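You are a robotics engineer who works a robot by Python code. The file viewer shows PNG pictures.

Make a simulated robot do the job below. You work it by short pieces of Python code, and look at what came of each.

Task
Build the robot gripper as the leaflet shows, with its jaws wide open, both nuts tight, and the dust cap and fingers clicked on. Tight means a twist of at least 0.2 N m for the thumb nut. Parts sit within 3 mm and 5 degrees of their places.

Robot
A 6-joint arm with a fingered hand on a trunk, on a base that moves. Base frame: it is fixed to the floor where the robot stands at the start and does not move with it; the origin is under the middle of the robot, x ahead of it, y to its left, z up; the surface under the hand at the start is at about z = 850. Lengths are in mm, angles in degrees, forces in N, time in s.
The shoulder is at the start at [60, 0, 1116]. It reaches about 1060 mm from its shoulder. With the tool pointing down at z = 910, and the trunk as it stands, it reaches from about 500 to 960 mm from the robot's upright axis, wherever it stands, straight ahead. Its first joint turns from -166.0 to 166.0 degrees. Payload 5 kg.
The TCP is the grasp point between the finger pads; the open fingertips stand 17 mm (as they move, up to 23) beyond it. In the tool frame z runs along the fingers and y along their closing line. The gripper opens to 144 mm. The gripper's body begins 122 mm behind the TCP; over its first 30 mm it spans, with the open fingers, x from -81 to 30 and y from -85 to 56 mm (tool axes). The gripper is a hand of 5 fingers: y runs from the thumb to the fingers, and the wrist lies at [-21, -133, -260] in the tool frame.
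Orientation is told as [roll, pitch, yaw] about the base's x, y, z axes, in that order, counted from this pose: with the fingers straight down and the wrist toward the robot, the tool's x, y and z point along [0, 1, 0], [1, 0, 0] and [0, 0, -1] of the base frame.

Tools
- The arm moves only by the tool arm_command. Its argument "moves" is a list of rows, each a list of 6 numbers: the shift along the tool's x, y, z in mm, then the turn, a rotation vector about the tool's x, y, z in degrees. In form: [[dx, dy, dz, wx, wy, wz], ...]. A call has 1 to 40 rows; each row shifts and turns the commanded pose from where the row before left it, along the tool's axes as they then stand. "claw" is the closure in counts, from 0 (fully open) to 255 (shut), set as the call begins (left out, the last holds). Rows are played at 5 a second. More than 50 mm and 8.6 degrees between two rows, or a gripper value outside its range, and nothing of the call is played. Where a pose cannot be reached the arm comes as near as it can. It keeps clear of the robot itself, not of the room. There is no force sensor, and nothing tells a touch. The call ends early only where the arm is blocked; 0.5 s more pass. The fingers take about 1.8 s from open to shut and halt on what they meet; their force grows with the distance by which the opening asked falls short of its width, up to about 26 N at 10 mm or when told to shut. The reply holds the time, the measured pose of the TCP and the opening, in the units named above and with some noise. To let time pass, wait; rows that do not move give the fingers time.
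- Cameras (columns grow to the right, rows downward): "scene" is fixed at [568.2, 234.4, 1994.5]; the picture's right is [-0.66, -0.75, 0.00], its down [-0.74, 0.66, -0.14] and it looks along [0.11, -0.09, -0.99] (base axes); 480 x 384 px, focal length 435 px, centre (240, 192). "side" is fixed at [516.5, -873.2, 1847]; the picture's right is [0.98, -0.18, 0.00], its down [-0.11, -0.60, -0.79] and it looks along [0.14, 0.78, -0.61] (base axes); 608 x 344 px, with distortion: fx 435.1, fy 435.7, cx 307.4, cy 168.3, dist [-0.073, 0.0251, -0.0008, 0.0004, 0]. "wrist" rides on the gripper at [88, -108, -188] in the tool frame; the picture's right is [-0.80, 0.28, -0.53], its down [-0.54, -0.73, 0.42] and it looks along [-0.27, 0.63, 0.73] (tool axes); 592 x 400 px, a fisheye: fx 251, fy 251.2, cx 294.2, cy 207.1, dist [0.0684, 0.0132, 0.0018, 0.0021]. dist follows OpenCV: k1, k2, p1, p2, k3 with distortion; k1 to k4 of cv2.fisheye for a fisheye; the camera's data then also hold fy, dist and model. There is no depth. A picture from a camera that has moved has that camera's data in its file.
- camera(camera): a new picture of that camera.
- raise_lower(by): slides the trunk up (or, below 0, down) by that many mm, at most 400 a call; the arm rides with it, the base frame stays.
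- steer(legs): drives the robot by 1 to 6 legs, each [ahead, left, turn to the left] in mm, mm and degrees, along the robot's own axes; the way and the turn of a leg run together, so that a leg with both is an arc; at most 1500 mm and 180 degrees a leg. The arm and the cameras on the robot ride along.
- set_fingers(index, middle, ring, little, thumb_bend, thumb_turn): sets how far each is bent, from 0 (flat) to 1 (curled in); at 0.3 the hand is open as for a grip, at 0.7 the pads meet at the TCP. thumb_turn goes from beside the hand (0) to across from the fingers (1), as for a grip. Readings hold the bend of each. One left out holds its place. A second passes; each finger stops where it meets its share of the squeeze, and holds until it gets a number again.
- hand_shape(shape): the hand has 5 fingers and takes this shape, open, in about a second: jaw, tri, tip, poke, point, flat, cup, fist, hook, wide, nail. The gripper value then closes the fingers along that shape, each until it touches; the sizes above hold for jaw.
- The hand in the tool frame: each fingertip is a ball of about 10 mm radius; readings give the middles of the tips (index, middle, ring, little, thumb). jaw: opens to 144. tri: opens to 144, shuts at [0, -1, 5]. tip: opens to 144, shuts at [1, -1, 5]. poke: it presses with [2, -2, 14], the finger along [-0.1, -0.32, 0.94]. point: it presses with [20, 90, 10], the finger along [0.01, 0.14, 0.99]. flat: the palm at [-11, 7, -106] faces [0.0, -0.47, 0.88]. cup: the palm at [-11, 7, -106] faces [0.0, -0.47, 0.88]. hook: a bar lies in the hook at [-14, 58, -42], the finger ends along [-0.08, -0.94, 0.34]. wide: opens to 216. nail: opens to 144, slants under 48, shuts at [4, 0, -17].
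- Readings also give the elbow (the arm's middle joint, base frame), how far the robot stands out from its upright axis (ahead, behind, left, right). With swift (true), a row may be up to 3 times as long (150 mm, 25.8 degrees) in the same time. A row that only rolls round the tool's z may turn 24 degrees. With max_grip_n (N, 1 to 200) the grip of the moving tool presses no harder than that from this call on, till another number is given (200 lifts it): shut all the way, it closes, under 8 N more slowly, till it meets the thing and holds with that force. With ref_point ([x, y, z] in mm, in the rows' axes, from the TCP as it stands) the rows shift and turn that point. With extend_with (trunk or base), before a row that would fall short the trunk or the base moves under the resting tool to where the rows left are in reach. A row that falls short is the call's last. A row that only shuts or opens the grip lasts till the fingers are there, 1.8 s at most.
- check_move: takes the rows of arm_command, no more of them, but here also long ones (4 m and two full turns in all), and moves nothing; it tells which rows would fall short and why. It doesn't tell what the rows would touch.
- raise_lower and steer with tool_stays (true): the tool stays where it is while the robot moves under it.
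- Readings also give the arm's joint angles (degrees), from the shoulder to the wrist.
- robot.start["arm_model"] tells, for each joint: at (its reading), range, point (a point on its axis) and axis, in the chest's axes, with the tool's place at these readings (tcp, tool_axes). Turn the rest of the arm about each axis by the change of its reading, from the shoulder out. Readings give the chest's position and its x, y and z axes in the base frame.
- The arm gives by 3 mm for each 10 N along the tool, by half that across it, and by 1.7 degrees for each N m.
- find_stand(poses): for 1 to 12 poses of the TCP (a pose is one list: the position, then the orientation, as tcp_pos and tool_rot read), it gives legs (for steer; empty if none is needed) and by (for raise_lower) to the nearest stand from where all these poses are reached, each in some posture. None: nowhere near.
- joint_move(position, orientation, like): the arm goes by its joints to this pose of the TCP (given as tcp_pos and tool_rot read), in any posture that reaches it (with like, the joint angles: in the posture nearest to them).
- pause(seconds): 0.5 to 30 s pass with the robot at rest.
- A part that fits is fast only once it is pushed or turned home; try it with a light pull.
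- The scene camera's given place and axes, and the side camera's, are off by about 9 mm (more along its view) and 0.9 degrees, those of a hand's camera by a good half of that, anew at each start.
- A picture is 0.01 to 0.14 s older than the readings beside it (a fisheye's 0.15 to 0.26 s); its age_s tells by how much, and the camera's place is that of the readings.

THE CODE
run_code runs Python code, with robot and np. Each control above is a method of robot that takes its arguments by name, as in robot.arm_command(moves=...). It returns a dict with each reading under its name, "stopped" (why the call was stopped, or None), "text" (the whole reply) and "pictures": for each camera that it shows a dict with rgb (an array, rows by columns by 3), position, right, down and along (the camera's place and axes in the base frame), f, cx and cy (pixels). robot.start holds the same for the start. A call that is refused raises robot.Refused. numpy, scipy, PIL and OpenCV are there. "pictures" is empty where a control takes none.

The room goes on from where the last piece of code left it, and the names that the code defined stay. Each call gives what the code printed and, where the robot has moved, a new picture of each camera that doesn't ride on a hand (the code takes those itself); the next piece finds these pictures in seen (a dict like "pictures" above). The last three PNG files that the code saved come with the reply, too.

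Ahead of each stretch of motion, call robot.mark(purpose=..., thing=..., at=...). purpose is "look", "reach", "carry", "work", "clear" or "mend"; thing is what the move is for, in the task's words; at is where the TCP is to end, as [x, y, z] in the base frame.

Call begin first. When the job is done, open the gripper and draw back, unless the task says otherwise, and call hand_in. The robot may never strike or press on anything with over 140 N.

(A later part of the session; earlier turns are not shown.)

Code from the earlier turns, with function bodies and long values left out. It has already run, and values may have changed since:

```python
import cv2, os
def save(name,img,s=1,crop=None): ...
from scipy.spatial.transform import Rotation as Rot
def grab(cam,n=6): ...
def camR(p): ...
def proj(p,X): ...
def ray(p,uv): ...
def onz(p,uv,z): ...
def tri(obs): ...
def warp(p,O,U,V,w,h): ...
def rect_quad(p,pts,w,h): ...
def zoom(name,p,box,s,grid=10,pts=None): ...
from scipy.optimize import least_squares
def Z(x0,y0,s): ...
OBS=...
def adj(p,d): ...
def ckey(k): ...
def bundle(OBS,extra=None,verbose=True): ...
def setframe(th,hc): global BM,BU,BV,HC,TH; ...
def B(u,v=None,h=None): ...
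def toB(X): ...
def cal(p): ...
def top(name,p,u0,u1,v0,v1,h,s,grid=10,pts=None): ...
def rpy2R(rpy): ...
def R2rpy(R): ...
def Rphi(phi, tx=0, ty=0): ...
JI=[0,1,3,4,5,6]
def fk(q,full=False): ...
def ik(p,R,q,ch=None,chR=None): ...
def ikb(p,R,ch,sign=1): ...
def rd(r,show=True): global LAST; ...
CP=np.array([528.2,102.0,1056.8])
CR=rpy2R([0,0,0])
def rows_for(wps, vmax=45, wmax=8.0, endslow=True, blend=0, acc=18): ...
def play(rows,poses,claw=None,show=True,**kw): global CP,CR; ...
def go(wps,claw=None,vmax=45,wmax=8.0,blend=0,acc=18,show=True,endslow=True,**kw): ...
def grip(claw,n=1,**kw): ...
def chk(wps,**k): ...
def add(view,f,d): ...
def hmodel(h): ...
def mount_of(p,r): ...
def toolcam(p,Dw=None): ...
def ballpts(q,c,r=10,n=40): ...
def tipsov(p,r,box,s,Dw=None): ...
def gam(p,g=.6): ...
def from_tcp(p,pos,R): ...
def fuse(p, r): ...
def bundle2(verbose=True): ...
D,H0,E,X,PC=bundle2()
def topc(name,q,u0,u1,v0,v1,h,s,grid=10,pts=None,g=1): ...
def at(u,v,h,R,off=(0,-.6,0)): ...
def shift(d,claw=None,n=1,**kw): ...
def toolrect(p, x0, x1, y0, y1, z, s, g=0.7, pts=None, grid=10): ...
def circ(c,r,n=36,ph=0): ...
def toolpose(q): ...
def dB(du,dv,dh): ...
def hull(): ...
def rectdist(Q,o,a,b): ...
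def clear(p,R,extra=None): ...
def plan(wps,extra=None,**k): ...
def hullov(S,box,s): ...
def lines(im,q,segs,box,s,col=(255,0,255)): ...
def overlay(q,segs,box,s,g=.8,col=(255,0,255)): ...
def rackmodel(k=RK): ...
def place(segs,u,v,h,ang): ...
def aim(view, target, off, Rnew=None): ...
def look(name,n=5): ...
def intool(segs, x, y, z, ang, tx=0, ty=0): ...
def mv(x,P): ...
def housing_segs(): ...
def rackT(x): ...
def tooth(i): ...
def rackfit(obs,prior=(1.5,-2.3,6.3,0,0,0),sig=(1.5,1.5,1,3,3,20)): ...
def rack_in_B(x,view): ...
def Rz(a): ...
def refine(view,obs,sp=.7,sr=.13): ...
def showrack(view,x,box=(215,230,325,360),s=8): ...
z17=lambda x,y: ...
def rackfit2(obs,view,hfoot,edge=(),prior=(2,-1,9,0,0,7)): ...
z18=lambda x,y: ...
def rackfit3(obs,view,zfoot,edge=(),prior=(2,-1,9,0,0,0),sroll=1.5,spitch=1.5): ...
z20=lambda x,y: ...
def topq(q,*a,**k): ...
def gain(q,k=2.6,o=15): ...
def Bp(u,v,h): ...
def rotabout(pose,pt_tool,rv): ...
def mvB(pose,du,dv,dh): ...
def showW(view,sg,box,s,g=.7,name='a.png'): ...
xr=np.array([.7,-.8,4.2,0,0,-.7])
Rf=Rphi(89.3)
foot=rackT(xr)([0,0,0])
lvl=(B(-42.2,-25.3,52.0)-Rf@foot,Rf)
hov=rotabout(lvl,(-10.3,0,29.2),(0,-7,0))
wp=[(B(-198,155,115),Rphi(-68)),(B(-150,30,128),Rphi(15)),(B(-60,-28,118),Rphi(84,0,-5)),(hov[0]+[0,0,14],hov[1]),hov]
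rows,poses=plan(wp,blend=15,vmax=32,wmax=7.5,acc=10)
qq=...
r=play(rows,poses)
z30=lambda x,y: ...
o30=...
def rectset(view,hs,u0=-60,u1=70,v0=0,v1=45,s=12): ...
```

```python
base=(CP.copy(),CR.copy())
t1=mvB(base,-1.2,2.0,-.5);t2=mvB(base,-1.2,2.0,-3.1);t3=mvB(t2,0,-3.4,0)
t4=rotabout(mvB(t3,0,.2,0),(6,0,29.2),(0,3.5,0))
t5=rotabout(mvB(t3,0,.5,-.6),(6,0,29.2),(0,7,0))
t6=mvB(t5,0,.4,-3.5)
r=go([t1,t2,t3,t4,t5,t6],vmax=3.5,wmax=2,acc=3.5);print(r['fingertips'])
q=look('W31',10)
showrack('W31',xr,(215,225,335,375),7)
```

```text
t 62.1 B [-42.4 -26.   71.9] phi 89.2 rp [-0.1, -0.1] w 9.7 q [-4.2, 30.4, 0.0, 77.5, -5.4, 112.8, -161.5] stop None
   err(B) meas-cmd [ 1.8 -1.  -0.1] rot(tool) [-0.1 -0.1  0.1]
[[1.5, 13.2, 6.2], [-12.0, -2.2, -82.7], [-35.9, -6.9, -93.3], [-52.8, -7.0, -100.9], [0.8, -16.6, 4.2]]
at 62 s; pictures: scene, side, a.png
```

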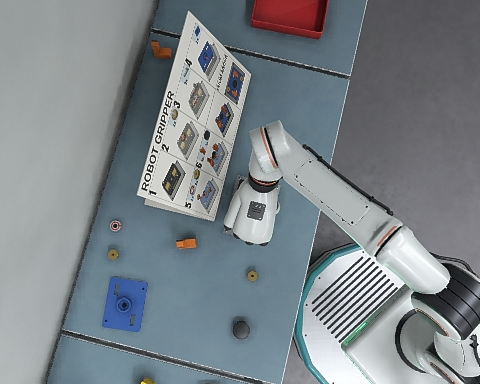

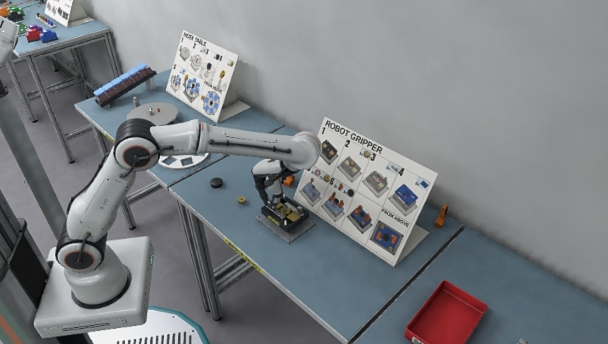

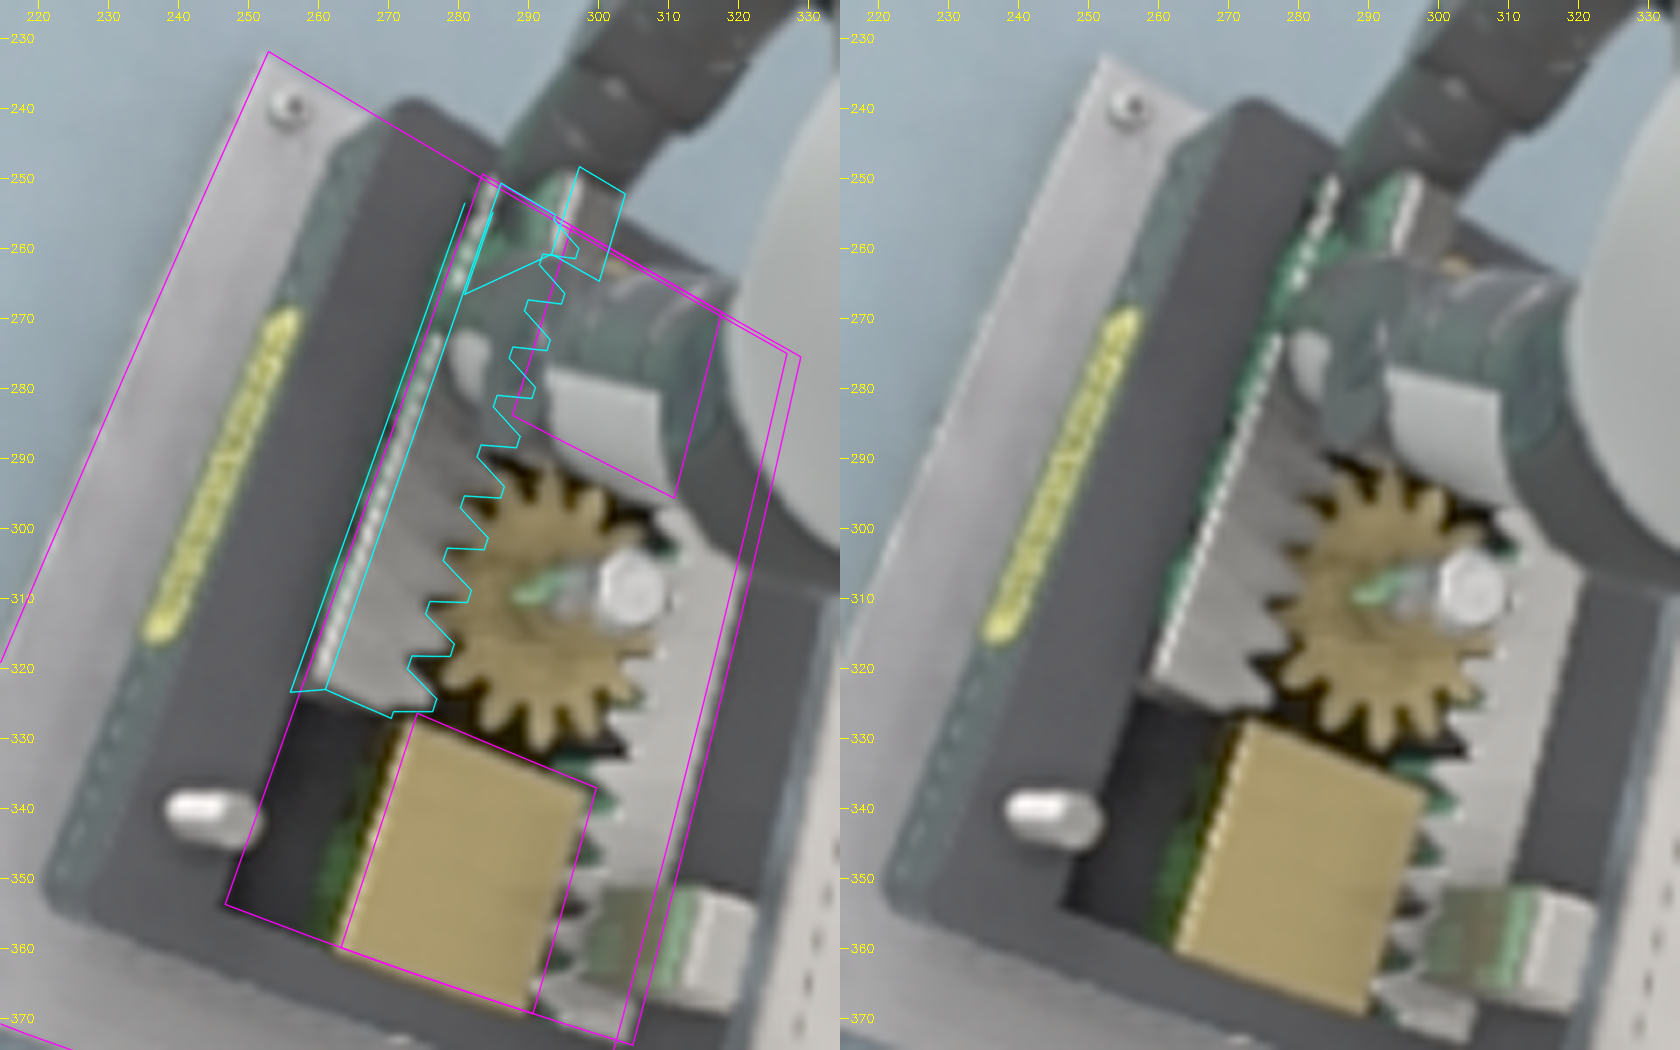

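```python
robot.mark(purpose='work',thing='rack',at=B(-44,-26,66).tolist())
r=go([(dB(0,.2,-4.8),CR),(dB(-2.2,.2,-5),CR),(dB(-2.0,.2,-7.2),CR)],vmax=3.5,acc=3.5)
q=look('W32',10)
showrack('W32',xr,(215,225,335,385),6)
save('b.png',rectset('W32',[(47.8,1.5)],-70,70,-42,42,10))
```

```text
t 62.9 B [-43.6 -25.4  68.3] phi 89.0 rp [0.0, -0.1] w 10.4 q [-4.3, 30.4, 0.0, 78.3, -4.8, 111.7, -161.2] stop None
   err(B) meas-cmd [ 2.6 -0.6  3.5] rot(tool) [-0.1 -0.   0.3]
at 63 s; pictures: scene, side, a.png, b.png
```

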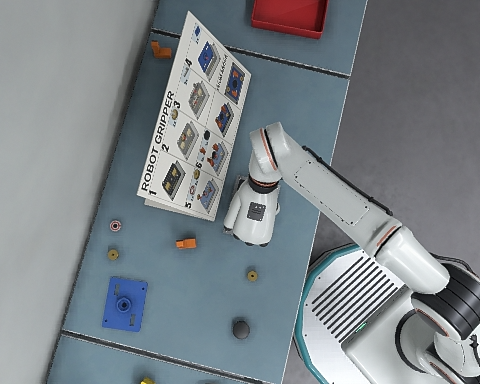

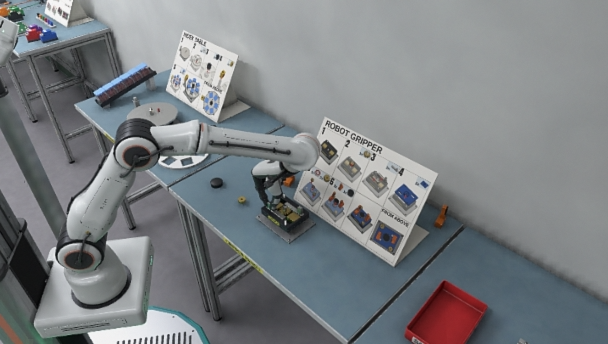

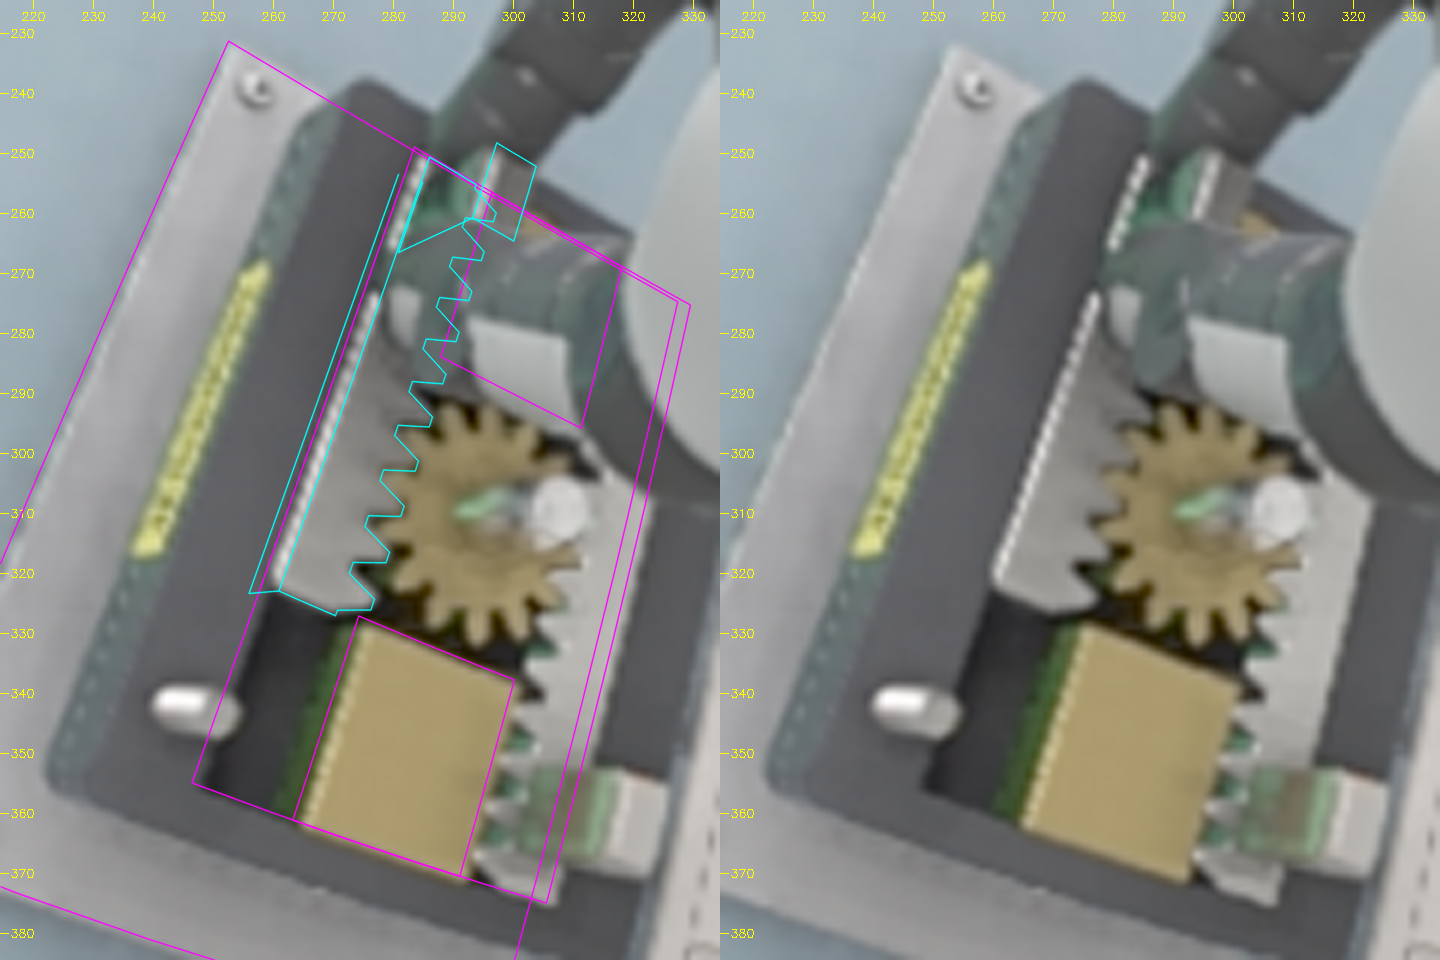

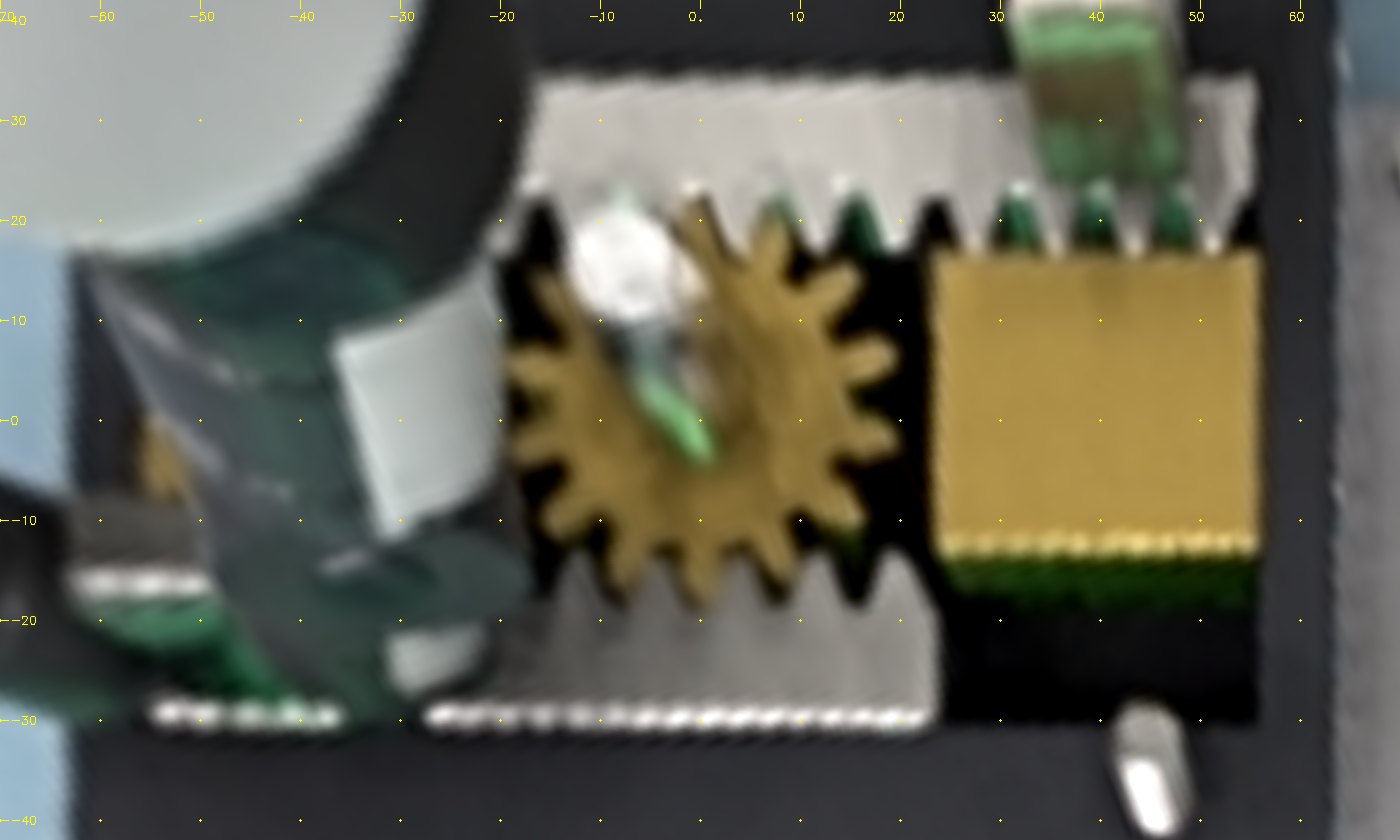

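```python
robot.mark(purpose='clear',thing='rack',at=B(-44,-26,120).tolist())
grip(205)
c=toB(CP)
robot.mark(purpose='reach',thing='cover',at=B(-318.6,258,0).tolist())
wp=[(B(c[0],c[1],118),Rphi(88)),(B(-190,70,130),Rphi(30)),(B(-305,235,110),Rphi(-14))]
rows,poses=plan(wp,blend=20)
r=play(rows,poses)
r=robot.hand_shape(shape='nail');rd(r);print(r['fingertips'],r['bend'])
S1=cal(grab('scene',8));topc('b.png',S1,-70,70,-55,55,48,8,10)
S2=cal(grab('side',8));zoom('a.png',gam(S2,.7),(250,180,320,245),12)
```

```text
t 64.4 B [-44.8 -25.2  65.2] phi 89.2 rp [0.1, 0.0] w 26.3 q [-4.4, 30.4, 0.0, 78.4, -4.7, 111.5, -161.1] stop None
   err(B) meas-cmd [ 1.4 -0.5  0.4] rot(tool) [-0.   0.1  0.1]
   tips [0.1, 25.1, 6.0] [-0.9, -24.8, 3.7] bend [0.6, 0.95, 0.96, 0.98, 0.62, 1.0]
16 rows; leaflet 83 at row 6 [-61.3  12.7 -37.3] wall 105 at row 15 [  8.  45. -40.]
   every row is in reach
fingertips at the last pose, as now bent (base frame): [[669.0, 517.0, 954.0], [645.0, 495.0, 1030.0], [649.0, 472.0, 1041.0], [654.0, 455.0, 1051.0], [622.0, 499.0, 956.0]]
t 68.1 B [-303.8  234.8  110.7] phi -14.4 rp [-0.1, 0.5] w 25.5 q [-43.1, 34.2, 0.0, 66.1, -32.6, 54.5, 16.5] stop None
   err(B) meas-cmd [ 1.2 -0.2  0.7] rot(tool) [ 0.5 -0.1  0.4]
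t 69.0 B [-304.   234.9  111. ] phi -14.1 rp [0.0, 0.1] w 137.0 q [-43.1, 34.0, 0.0, 66.4, -32.6, 54.1, 16.6] stop None
[[0.5, 80.4, 3.4], [-12.3, -5.0, -66.5], [-35.3, -9.9, -79.3], [-52.0, -12.4, -88.1], [-0.1, -81.2, 2.5]] [0.3, 0.93, 0.95, 0.96, 0.33, 0.98]
at 78 s; pictures: scene, side, b.png, a.png
```

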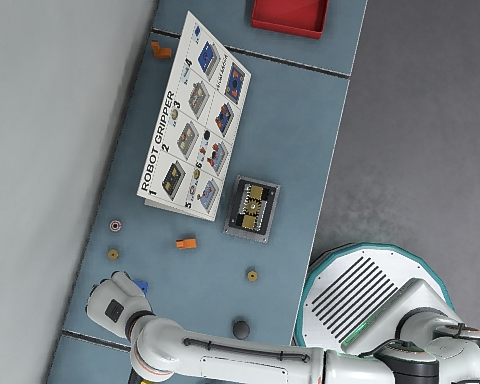

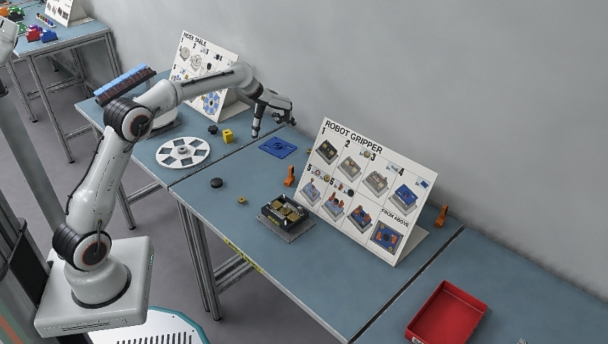

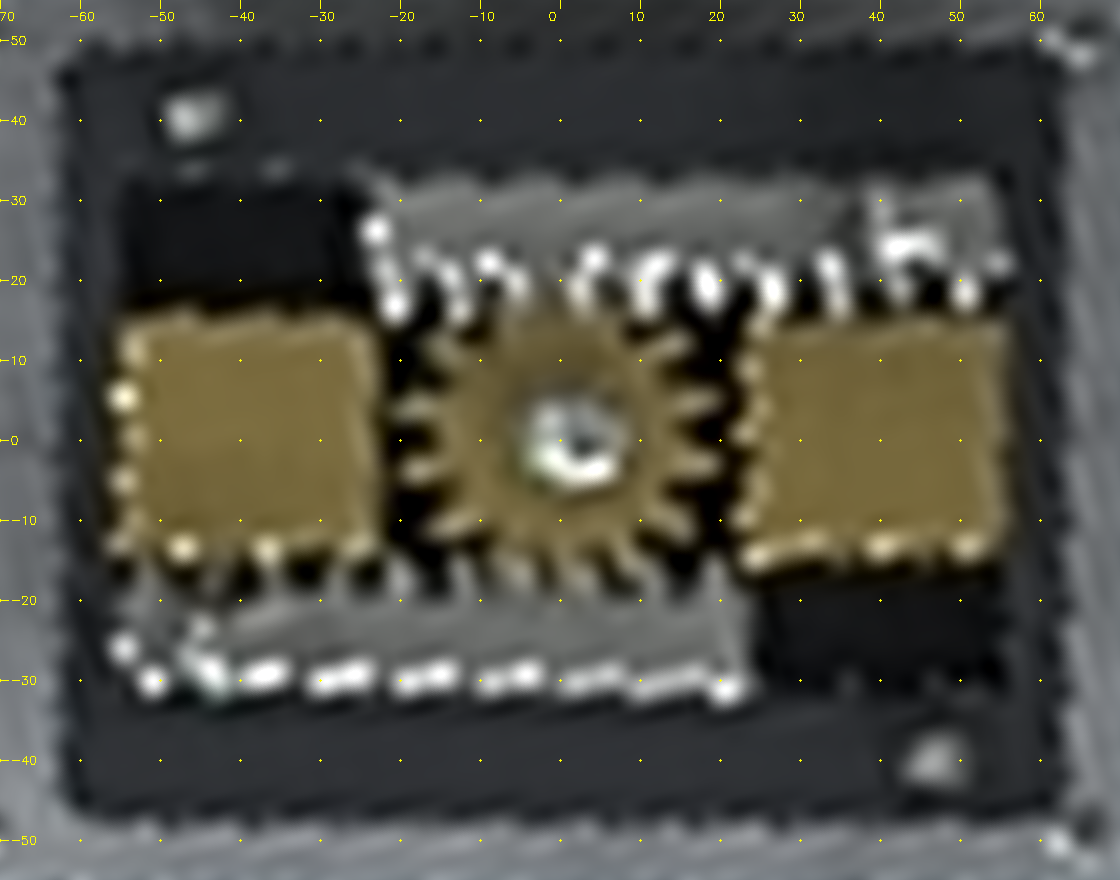

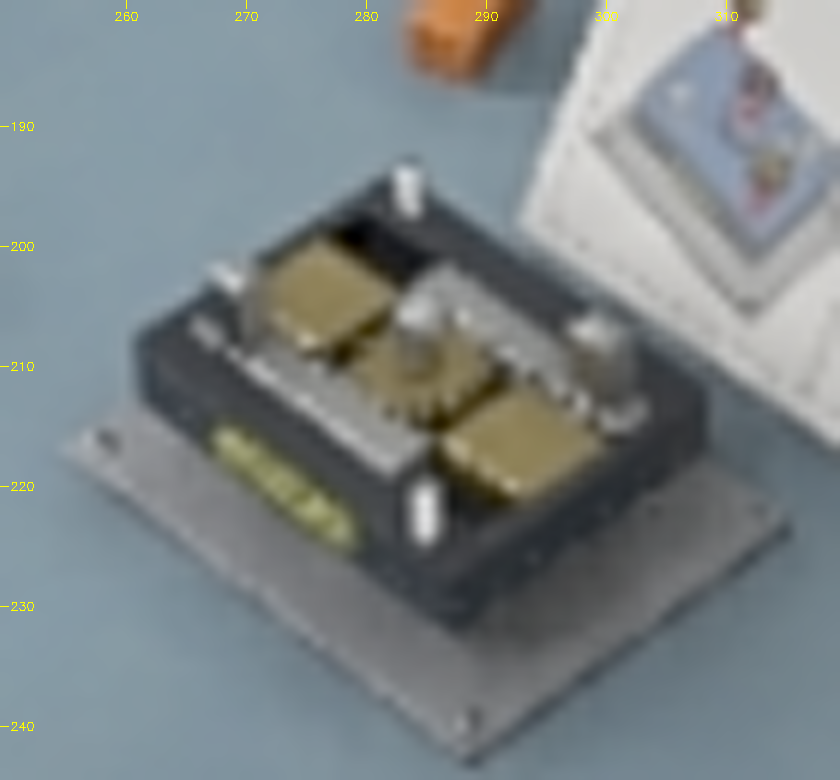

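```python
R=Rphi(-14)
r=go([at(-318.6,258,60,R,(3,0,0)),at(-318.6,258,40,R,(3,0,0))],claw=170,vmax=18,acc=8,blend=10);print(r['fingertips'],r['bend'])
q=look('W33')
save('a.png',tipsov(gam(W33,.7),r,(190,170,380,380),6))
```

```text
t 81.7 B [-314.9  257.3   39.9] phi -14.0 rp [0.0, 0.0] w 51.7 q [-43.8, 40.4, 0.0, 66.0, -33.2, 47.3, 22.4] stop None
   err(B) meas-cmd [ 0.8  0.  -0.1] rot(tool) [ 0.  0. -0.]
[[2.2, 33.4, -15.1], [-12.3, -5.0, -66.5], [-35.3, -9.9, -79.3], [-52.0, -12.4, -88.1], [0.8, -37.1, -14.6]] [0.65, 0.93, 0.95, 0.96, 0.48, 1.0]
at 82 s; pictures: scene, side, a.png
```

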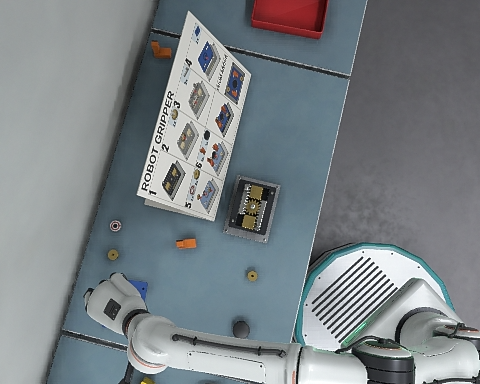

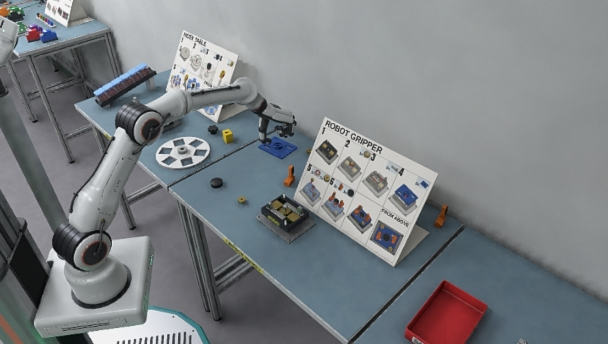

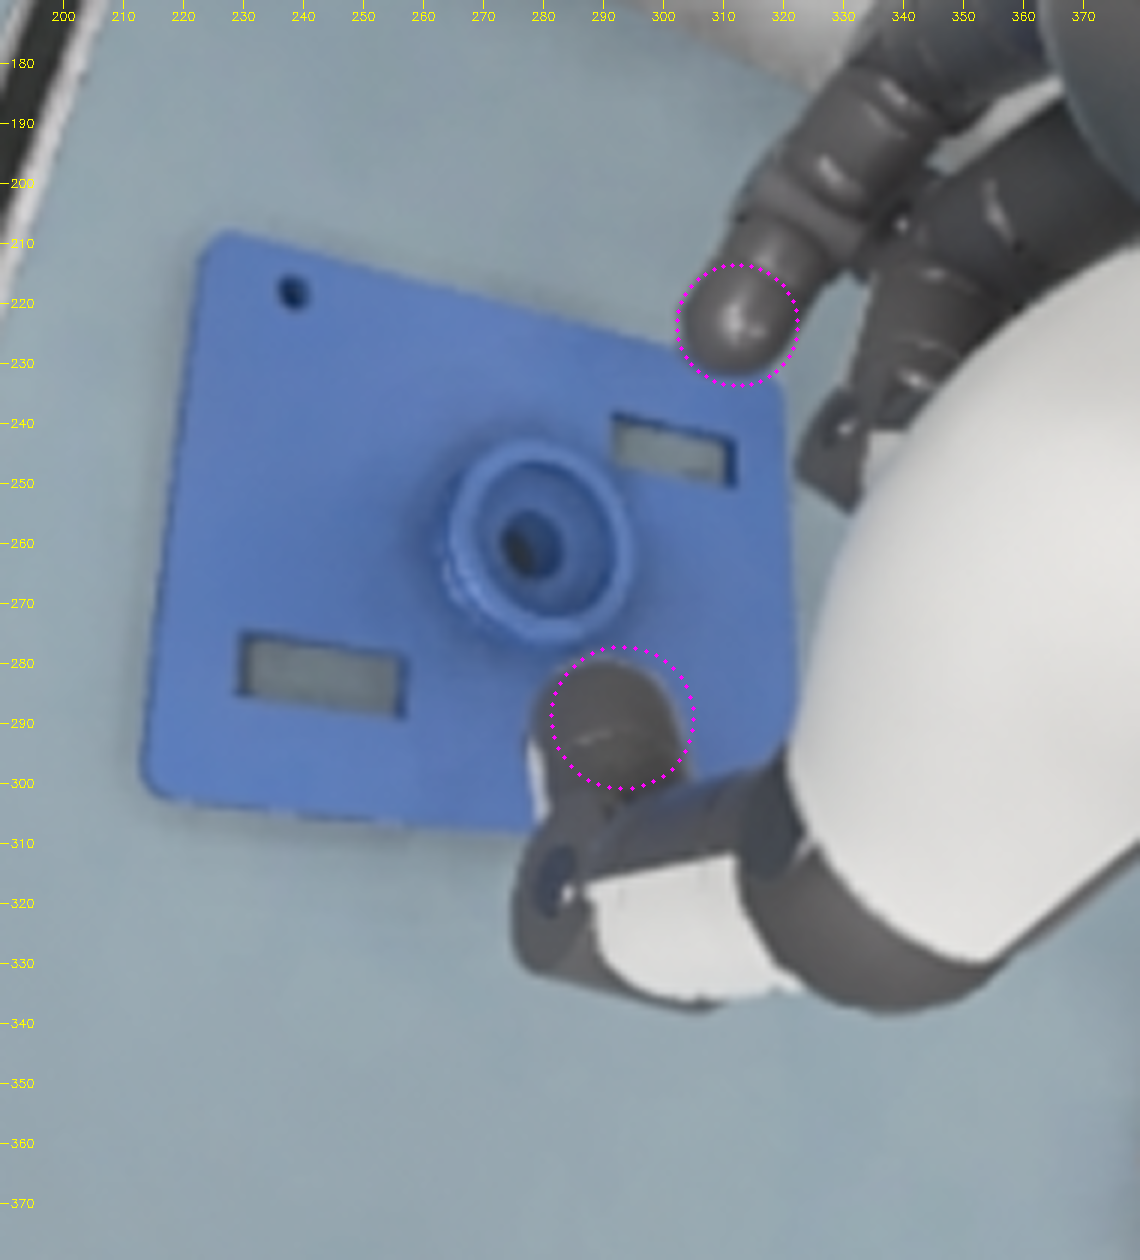

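```python
z33=Z(190,170,6)
o33={k:z33(*p) for k,p in dict(covLB=(293,293),sl4=(611,411),sl1=(739,437),sl2=(738,491),sl8=(240,630),sl5=(408,655),sl6=(406,721),sl7=(234,696),boss=(541,541)).items()}
def covpts(g):
    hu,hv,s0,s1,t0,t1,hb=g
    return dict(covLB=(-hu,hv,0),covRF=(hu,-hv,0),sl1=(s1,t1,0),sl2=(s1,t0,0),sl3=(s0,t0,0),sl4=(s0,t1,0),sl5=(-s0,-t0,0),sl6=(-s0,-t1,0),sl7=(-s1,-t1,0),sl8=(-s1,-t0,0),boss=(0,0,hb))
views={'W26':{k:OBS[k]['W26'] for k in covpts([0]*7)},'W9':{k:OBS[k]['W9'] for k in covpts([0]*7) if 'W9' in OBS[k]},'W33':o33}
def f(x):
    g=x[:7];u,v,h,a=x[7:11];M=Rz(a);cp=covpts(g);r=[]
    for vw,o in views.items():
        q=adj(PC[vw],x[11:17]) if vw=='W33' else PC[vw]
        r.append(((proj(q,B(np.array([cp[k] for k in o])@M.T+[u,v,h]))-np.array(list(o.values())))/.3).ravel())
    return np.concatenate(r+[x[11:14]/.7,x[14:17]/.13])
s=least_squares(f,np.r_[45.8,40,20.3,49.7,21.2,31.4,9,-318.6,258,5.7,6.1,np.zeros(6)],loss='soft_l1')
print(np.array2string(s.x,precision=2),np.abs(s.fun).max()*.3)
CG=s.x[:7];COV=s.x[7:11];PC['W33']=adj(PC['W33'],s.x[11:17])
p,R=toolpose(PC['W33']);print(toB(p),toB(CP),R.T@(B(*COV[:3])-p))
def covermodel():
    hu,hv,s0,s1,t0,t1,hb=CG
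    def c3(c,r,h):
        P=circ(c,r,32);return np.c_[np.vstack([P,P[:1]]),np.full(33,h)]
    def rect(u0,u1,v0,v1):return np.array([(u0,v0,0),(u1,v0,0),(u1,v1,0),(u0,v1,0),(u0,v0,0.)])
    return [rect(s0,s1,t0,t1),rect(-s0,-s1,-t0,-t1),rect(-62,62,-48.3,48.3),c3((-hu,hv),3.5,0),c3((hu,-hv),3.5,0),c3((0,0),18.5,hb),c3((0,0),14.4,hb),c3((0,0),6.7,1)]
save('a.png',np.hstack([overlay(PC['W33'],place(covermodel(),*COV),(200,195,335,320),7),cv2.resize(overlay(PC['W26'],place(covermodel(),*COV),(25,210,210,395),5),(875,875))]))
```

```text
[  45.92   39.71   20.04   49.69   21.14   31.88    9.02 -318.62  257.98    5.8     5.82    0.12    0.82    0.45   -0.13    0.      0.02] 0.706667032580583
[-313.6  255.2   39.9] [-315.7  257.3   40. ] [ 5.5  1.6 34.1]
at 82 s; pictures: a.png
```

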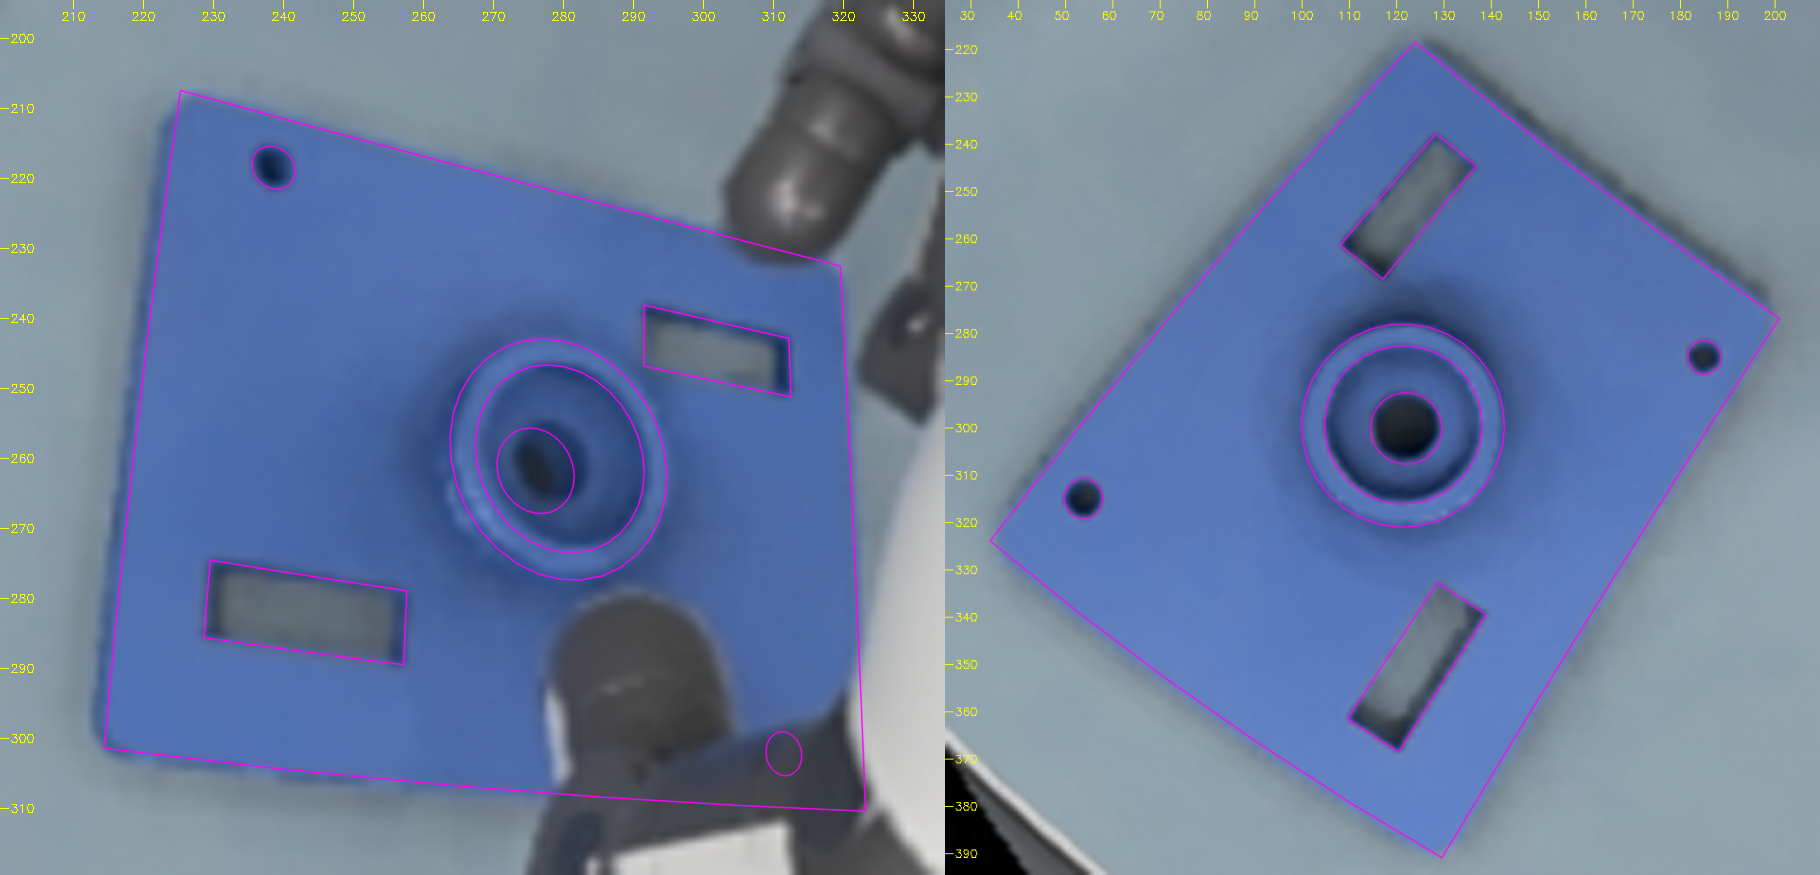

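```python
t=aim('W33',B(COV[0],COV[1],1.5),(2.2,-1.7,0))
r=go([(t[0]+[0,0,18],t[1]),t],vmax=12,acc=5);print(r['fingertips'])
q=look('W34')
save('a.png',overlay(q,place(covermodel(),*COV),(200,170,370,340),6))
S2=cal(grab('side',6));zoom('b.png',gam(S2,.7),(245,105,315,170),12)
```

```text
t 83.2 B [-316.4  261.2    0.3] phi -14.0 rp [0.0, 0.0] w 45.2 q [-43.9, 43.0, 0.0, 67.1, -33.9, 43.3, 25.9] stop None
   err(B) meas-cmd [ 1.7  0.1 -1.3] rot(tool) [ 0.  0. -0.]
[[1.9, 34.1, -16.2], [-12.3, -5.0, -66.5], [-35.3, -9.9, -79.3], [-52.0, -12.4, -88.1], [2.3, -36.4, -16.7]]
at 83 s; pictures: scene, side, a.png, b.png
```

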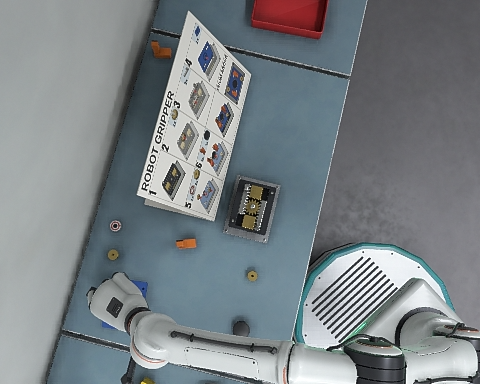

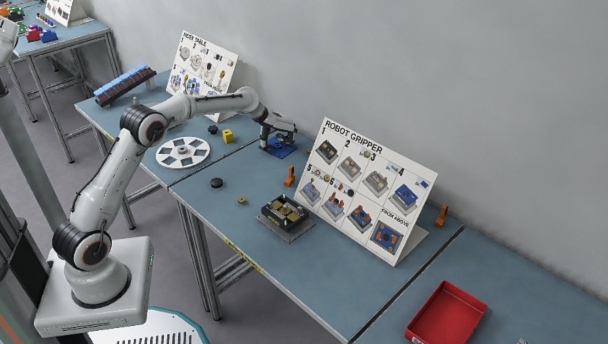

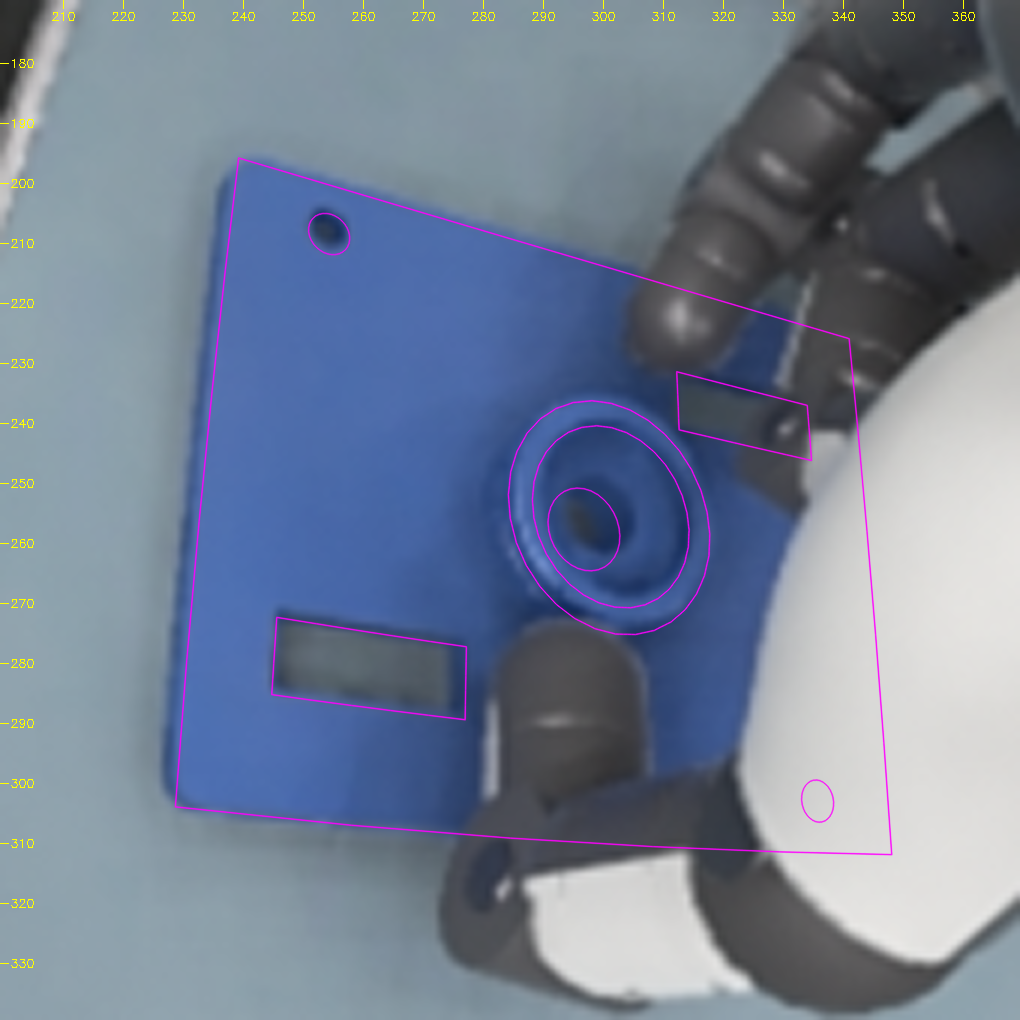

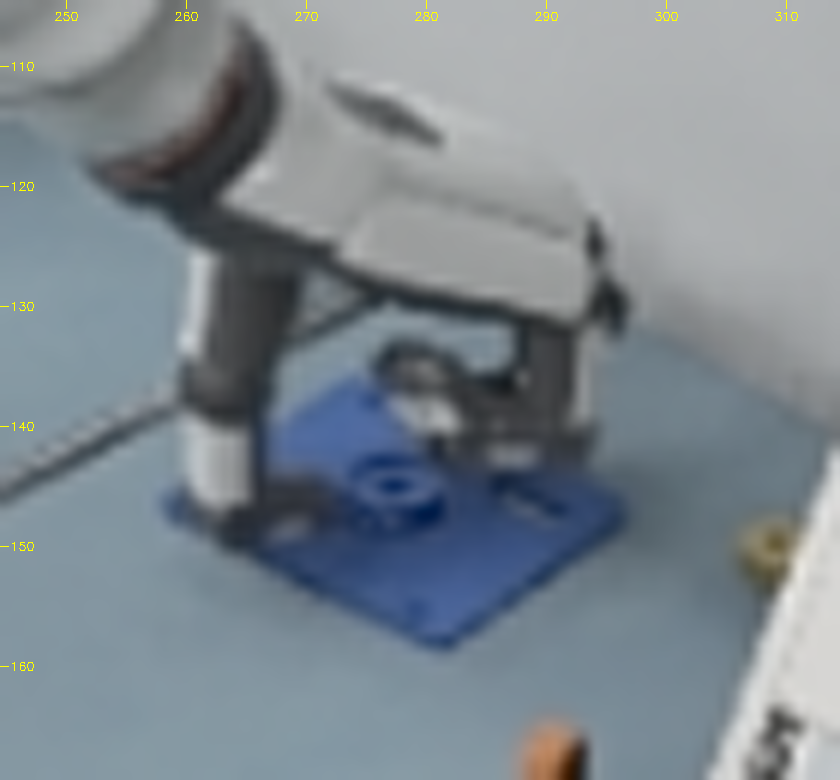

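```python
r=go([(dB(0,0,-3),CR)],vmax=3,acc=3);print(r['fingertips'])
r=grip(255,5,max_grip_n=7)
q=look('W35',3)
save('a.png',overlay(q,place(covermodel(),*COV),(200,170,370,340),6))
```

```text
t 83.8 B [-317.6  261.2   -1.2] phi -14.0 rp [0.0, -0.1] w 45.3 q [-44.0, 43.0, 0.0, 67.5, -34.1, 42.8, 26.5] stop None
   err(B) meas-cmd [0.5 0.1 0.2] rot(tool) [-0.1  0.  -0. ]
[[2.1, 34.2, -17.5], [-12.3, -5.0, -66.5], [-35.3, -9.9, -79.3], [-52.0, -12.4, -88.1], [2.3, -36.4, -16.7]]
t 85.5 B [-317.6  261.    -1.3] phi -14.0 rp [0.1, -0.1] w 28.9 q [-44.0, 43.0, 0.0, 67.5, -34.0, 42.8, 26.4] stop None
   err(B) meas-cmd [ 0.5 -0.2  0.1] rot(tool) [-0.1  0.1 -0. ]
   tips [4.2, 22.9, -16.8] [2.2, -28.1, -17.1] bend [0.72, 0.97, 0.99, 1.0, 0.48, 1.0]
at 85 s; pictures: scene, side, a.png
```

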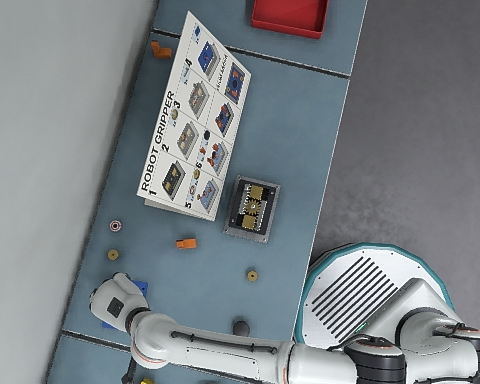

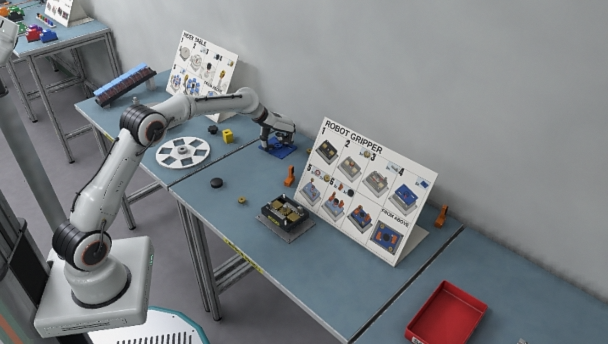

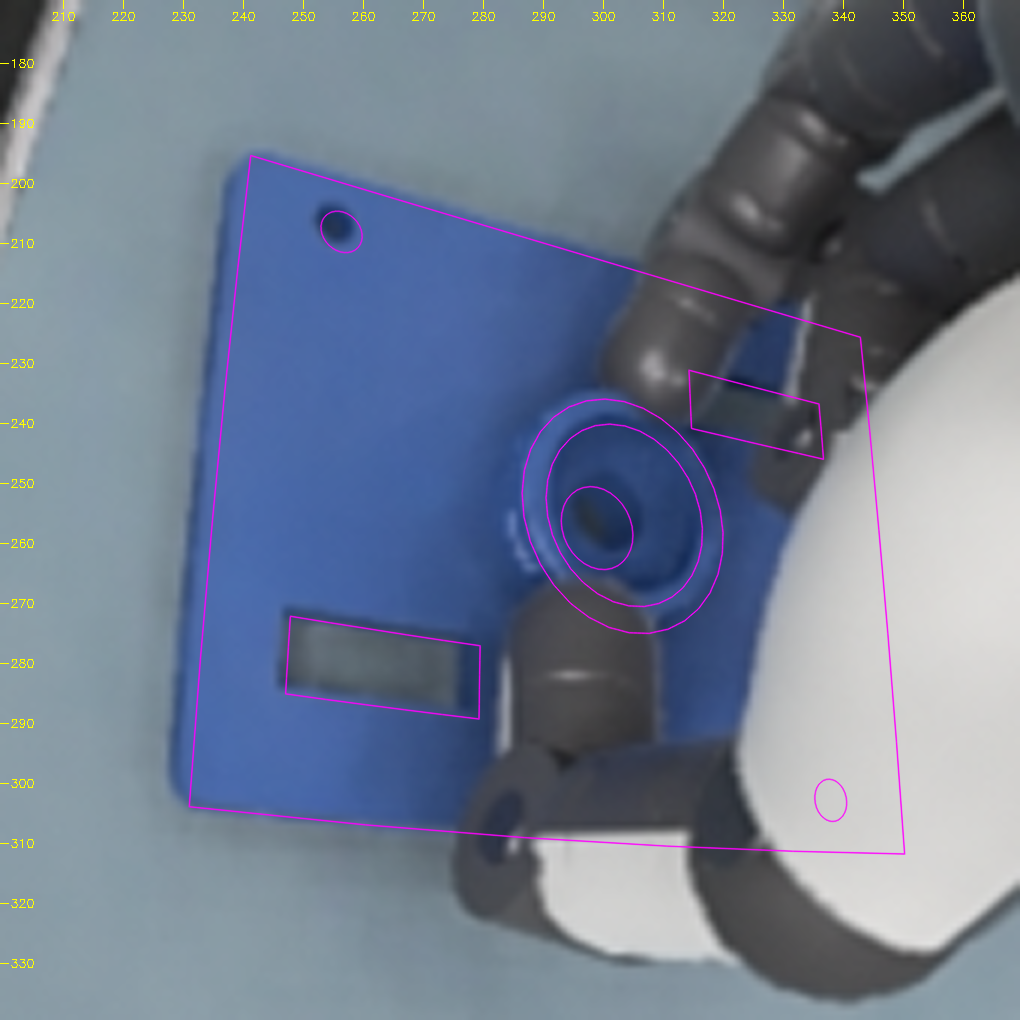

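```python
robot.mark(purpose='carry',thing='cover',at=B(0,0,46).tolist())
r=go([(dB(0,0,24),CR)],vmax=8,acc=4);print(r['fingertips'])
q=look('W36',4)
p35,R35=toolpose(PC['W35'])
def covT(x):
    # x: middle of the cover's top face in the tool frame, and turn about the tool axes; at zero turn cover u = -x, v = +y
    M=Rot.from_rotvec(np.radians(x[3:])).as_matrix()@np.diag([-1.,1,-1])
    return lambda P:np.asarray(P,float)@M.T+x[:3]
xc=np.array([2.6,-1.0,-7,0,0,-19.8])
save('a.png',np.hstack([overlay(toolcam(w),[covT(xc)(S) for S in covermodel()],(215,180,355,325),6) for w in (W35,W36)]))
```

```text
t 86.7 B [-317.7  261.3   23.1] phi -14.2 rp [0.0, 0.1] w 26.1 q [-44.0, 42.0, 0.0, 65.8, -33.6, 45.9, 23.9] stop None
   err(B) meas-cmd [0.4 0.1 0.5] rot(tool) [0.1 0.  0.2]
[[2.3, 22.1, -16.6], [-11.5, -3.1, -82.8], [-34.6, -6.0, -93.6], [-52.6, -8.0, -99.9], [3.0, -26.7, -18.4]]
at 87 s; pictures: scene, side, a.png
```

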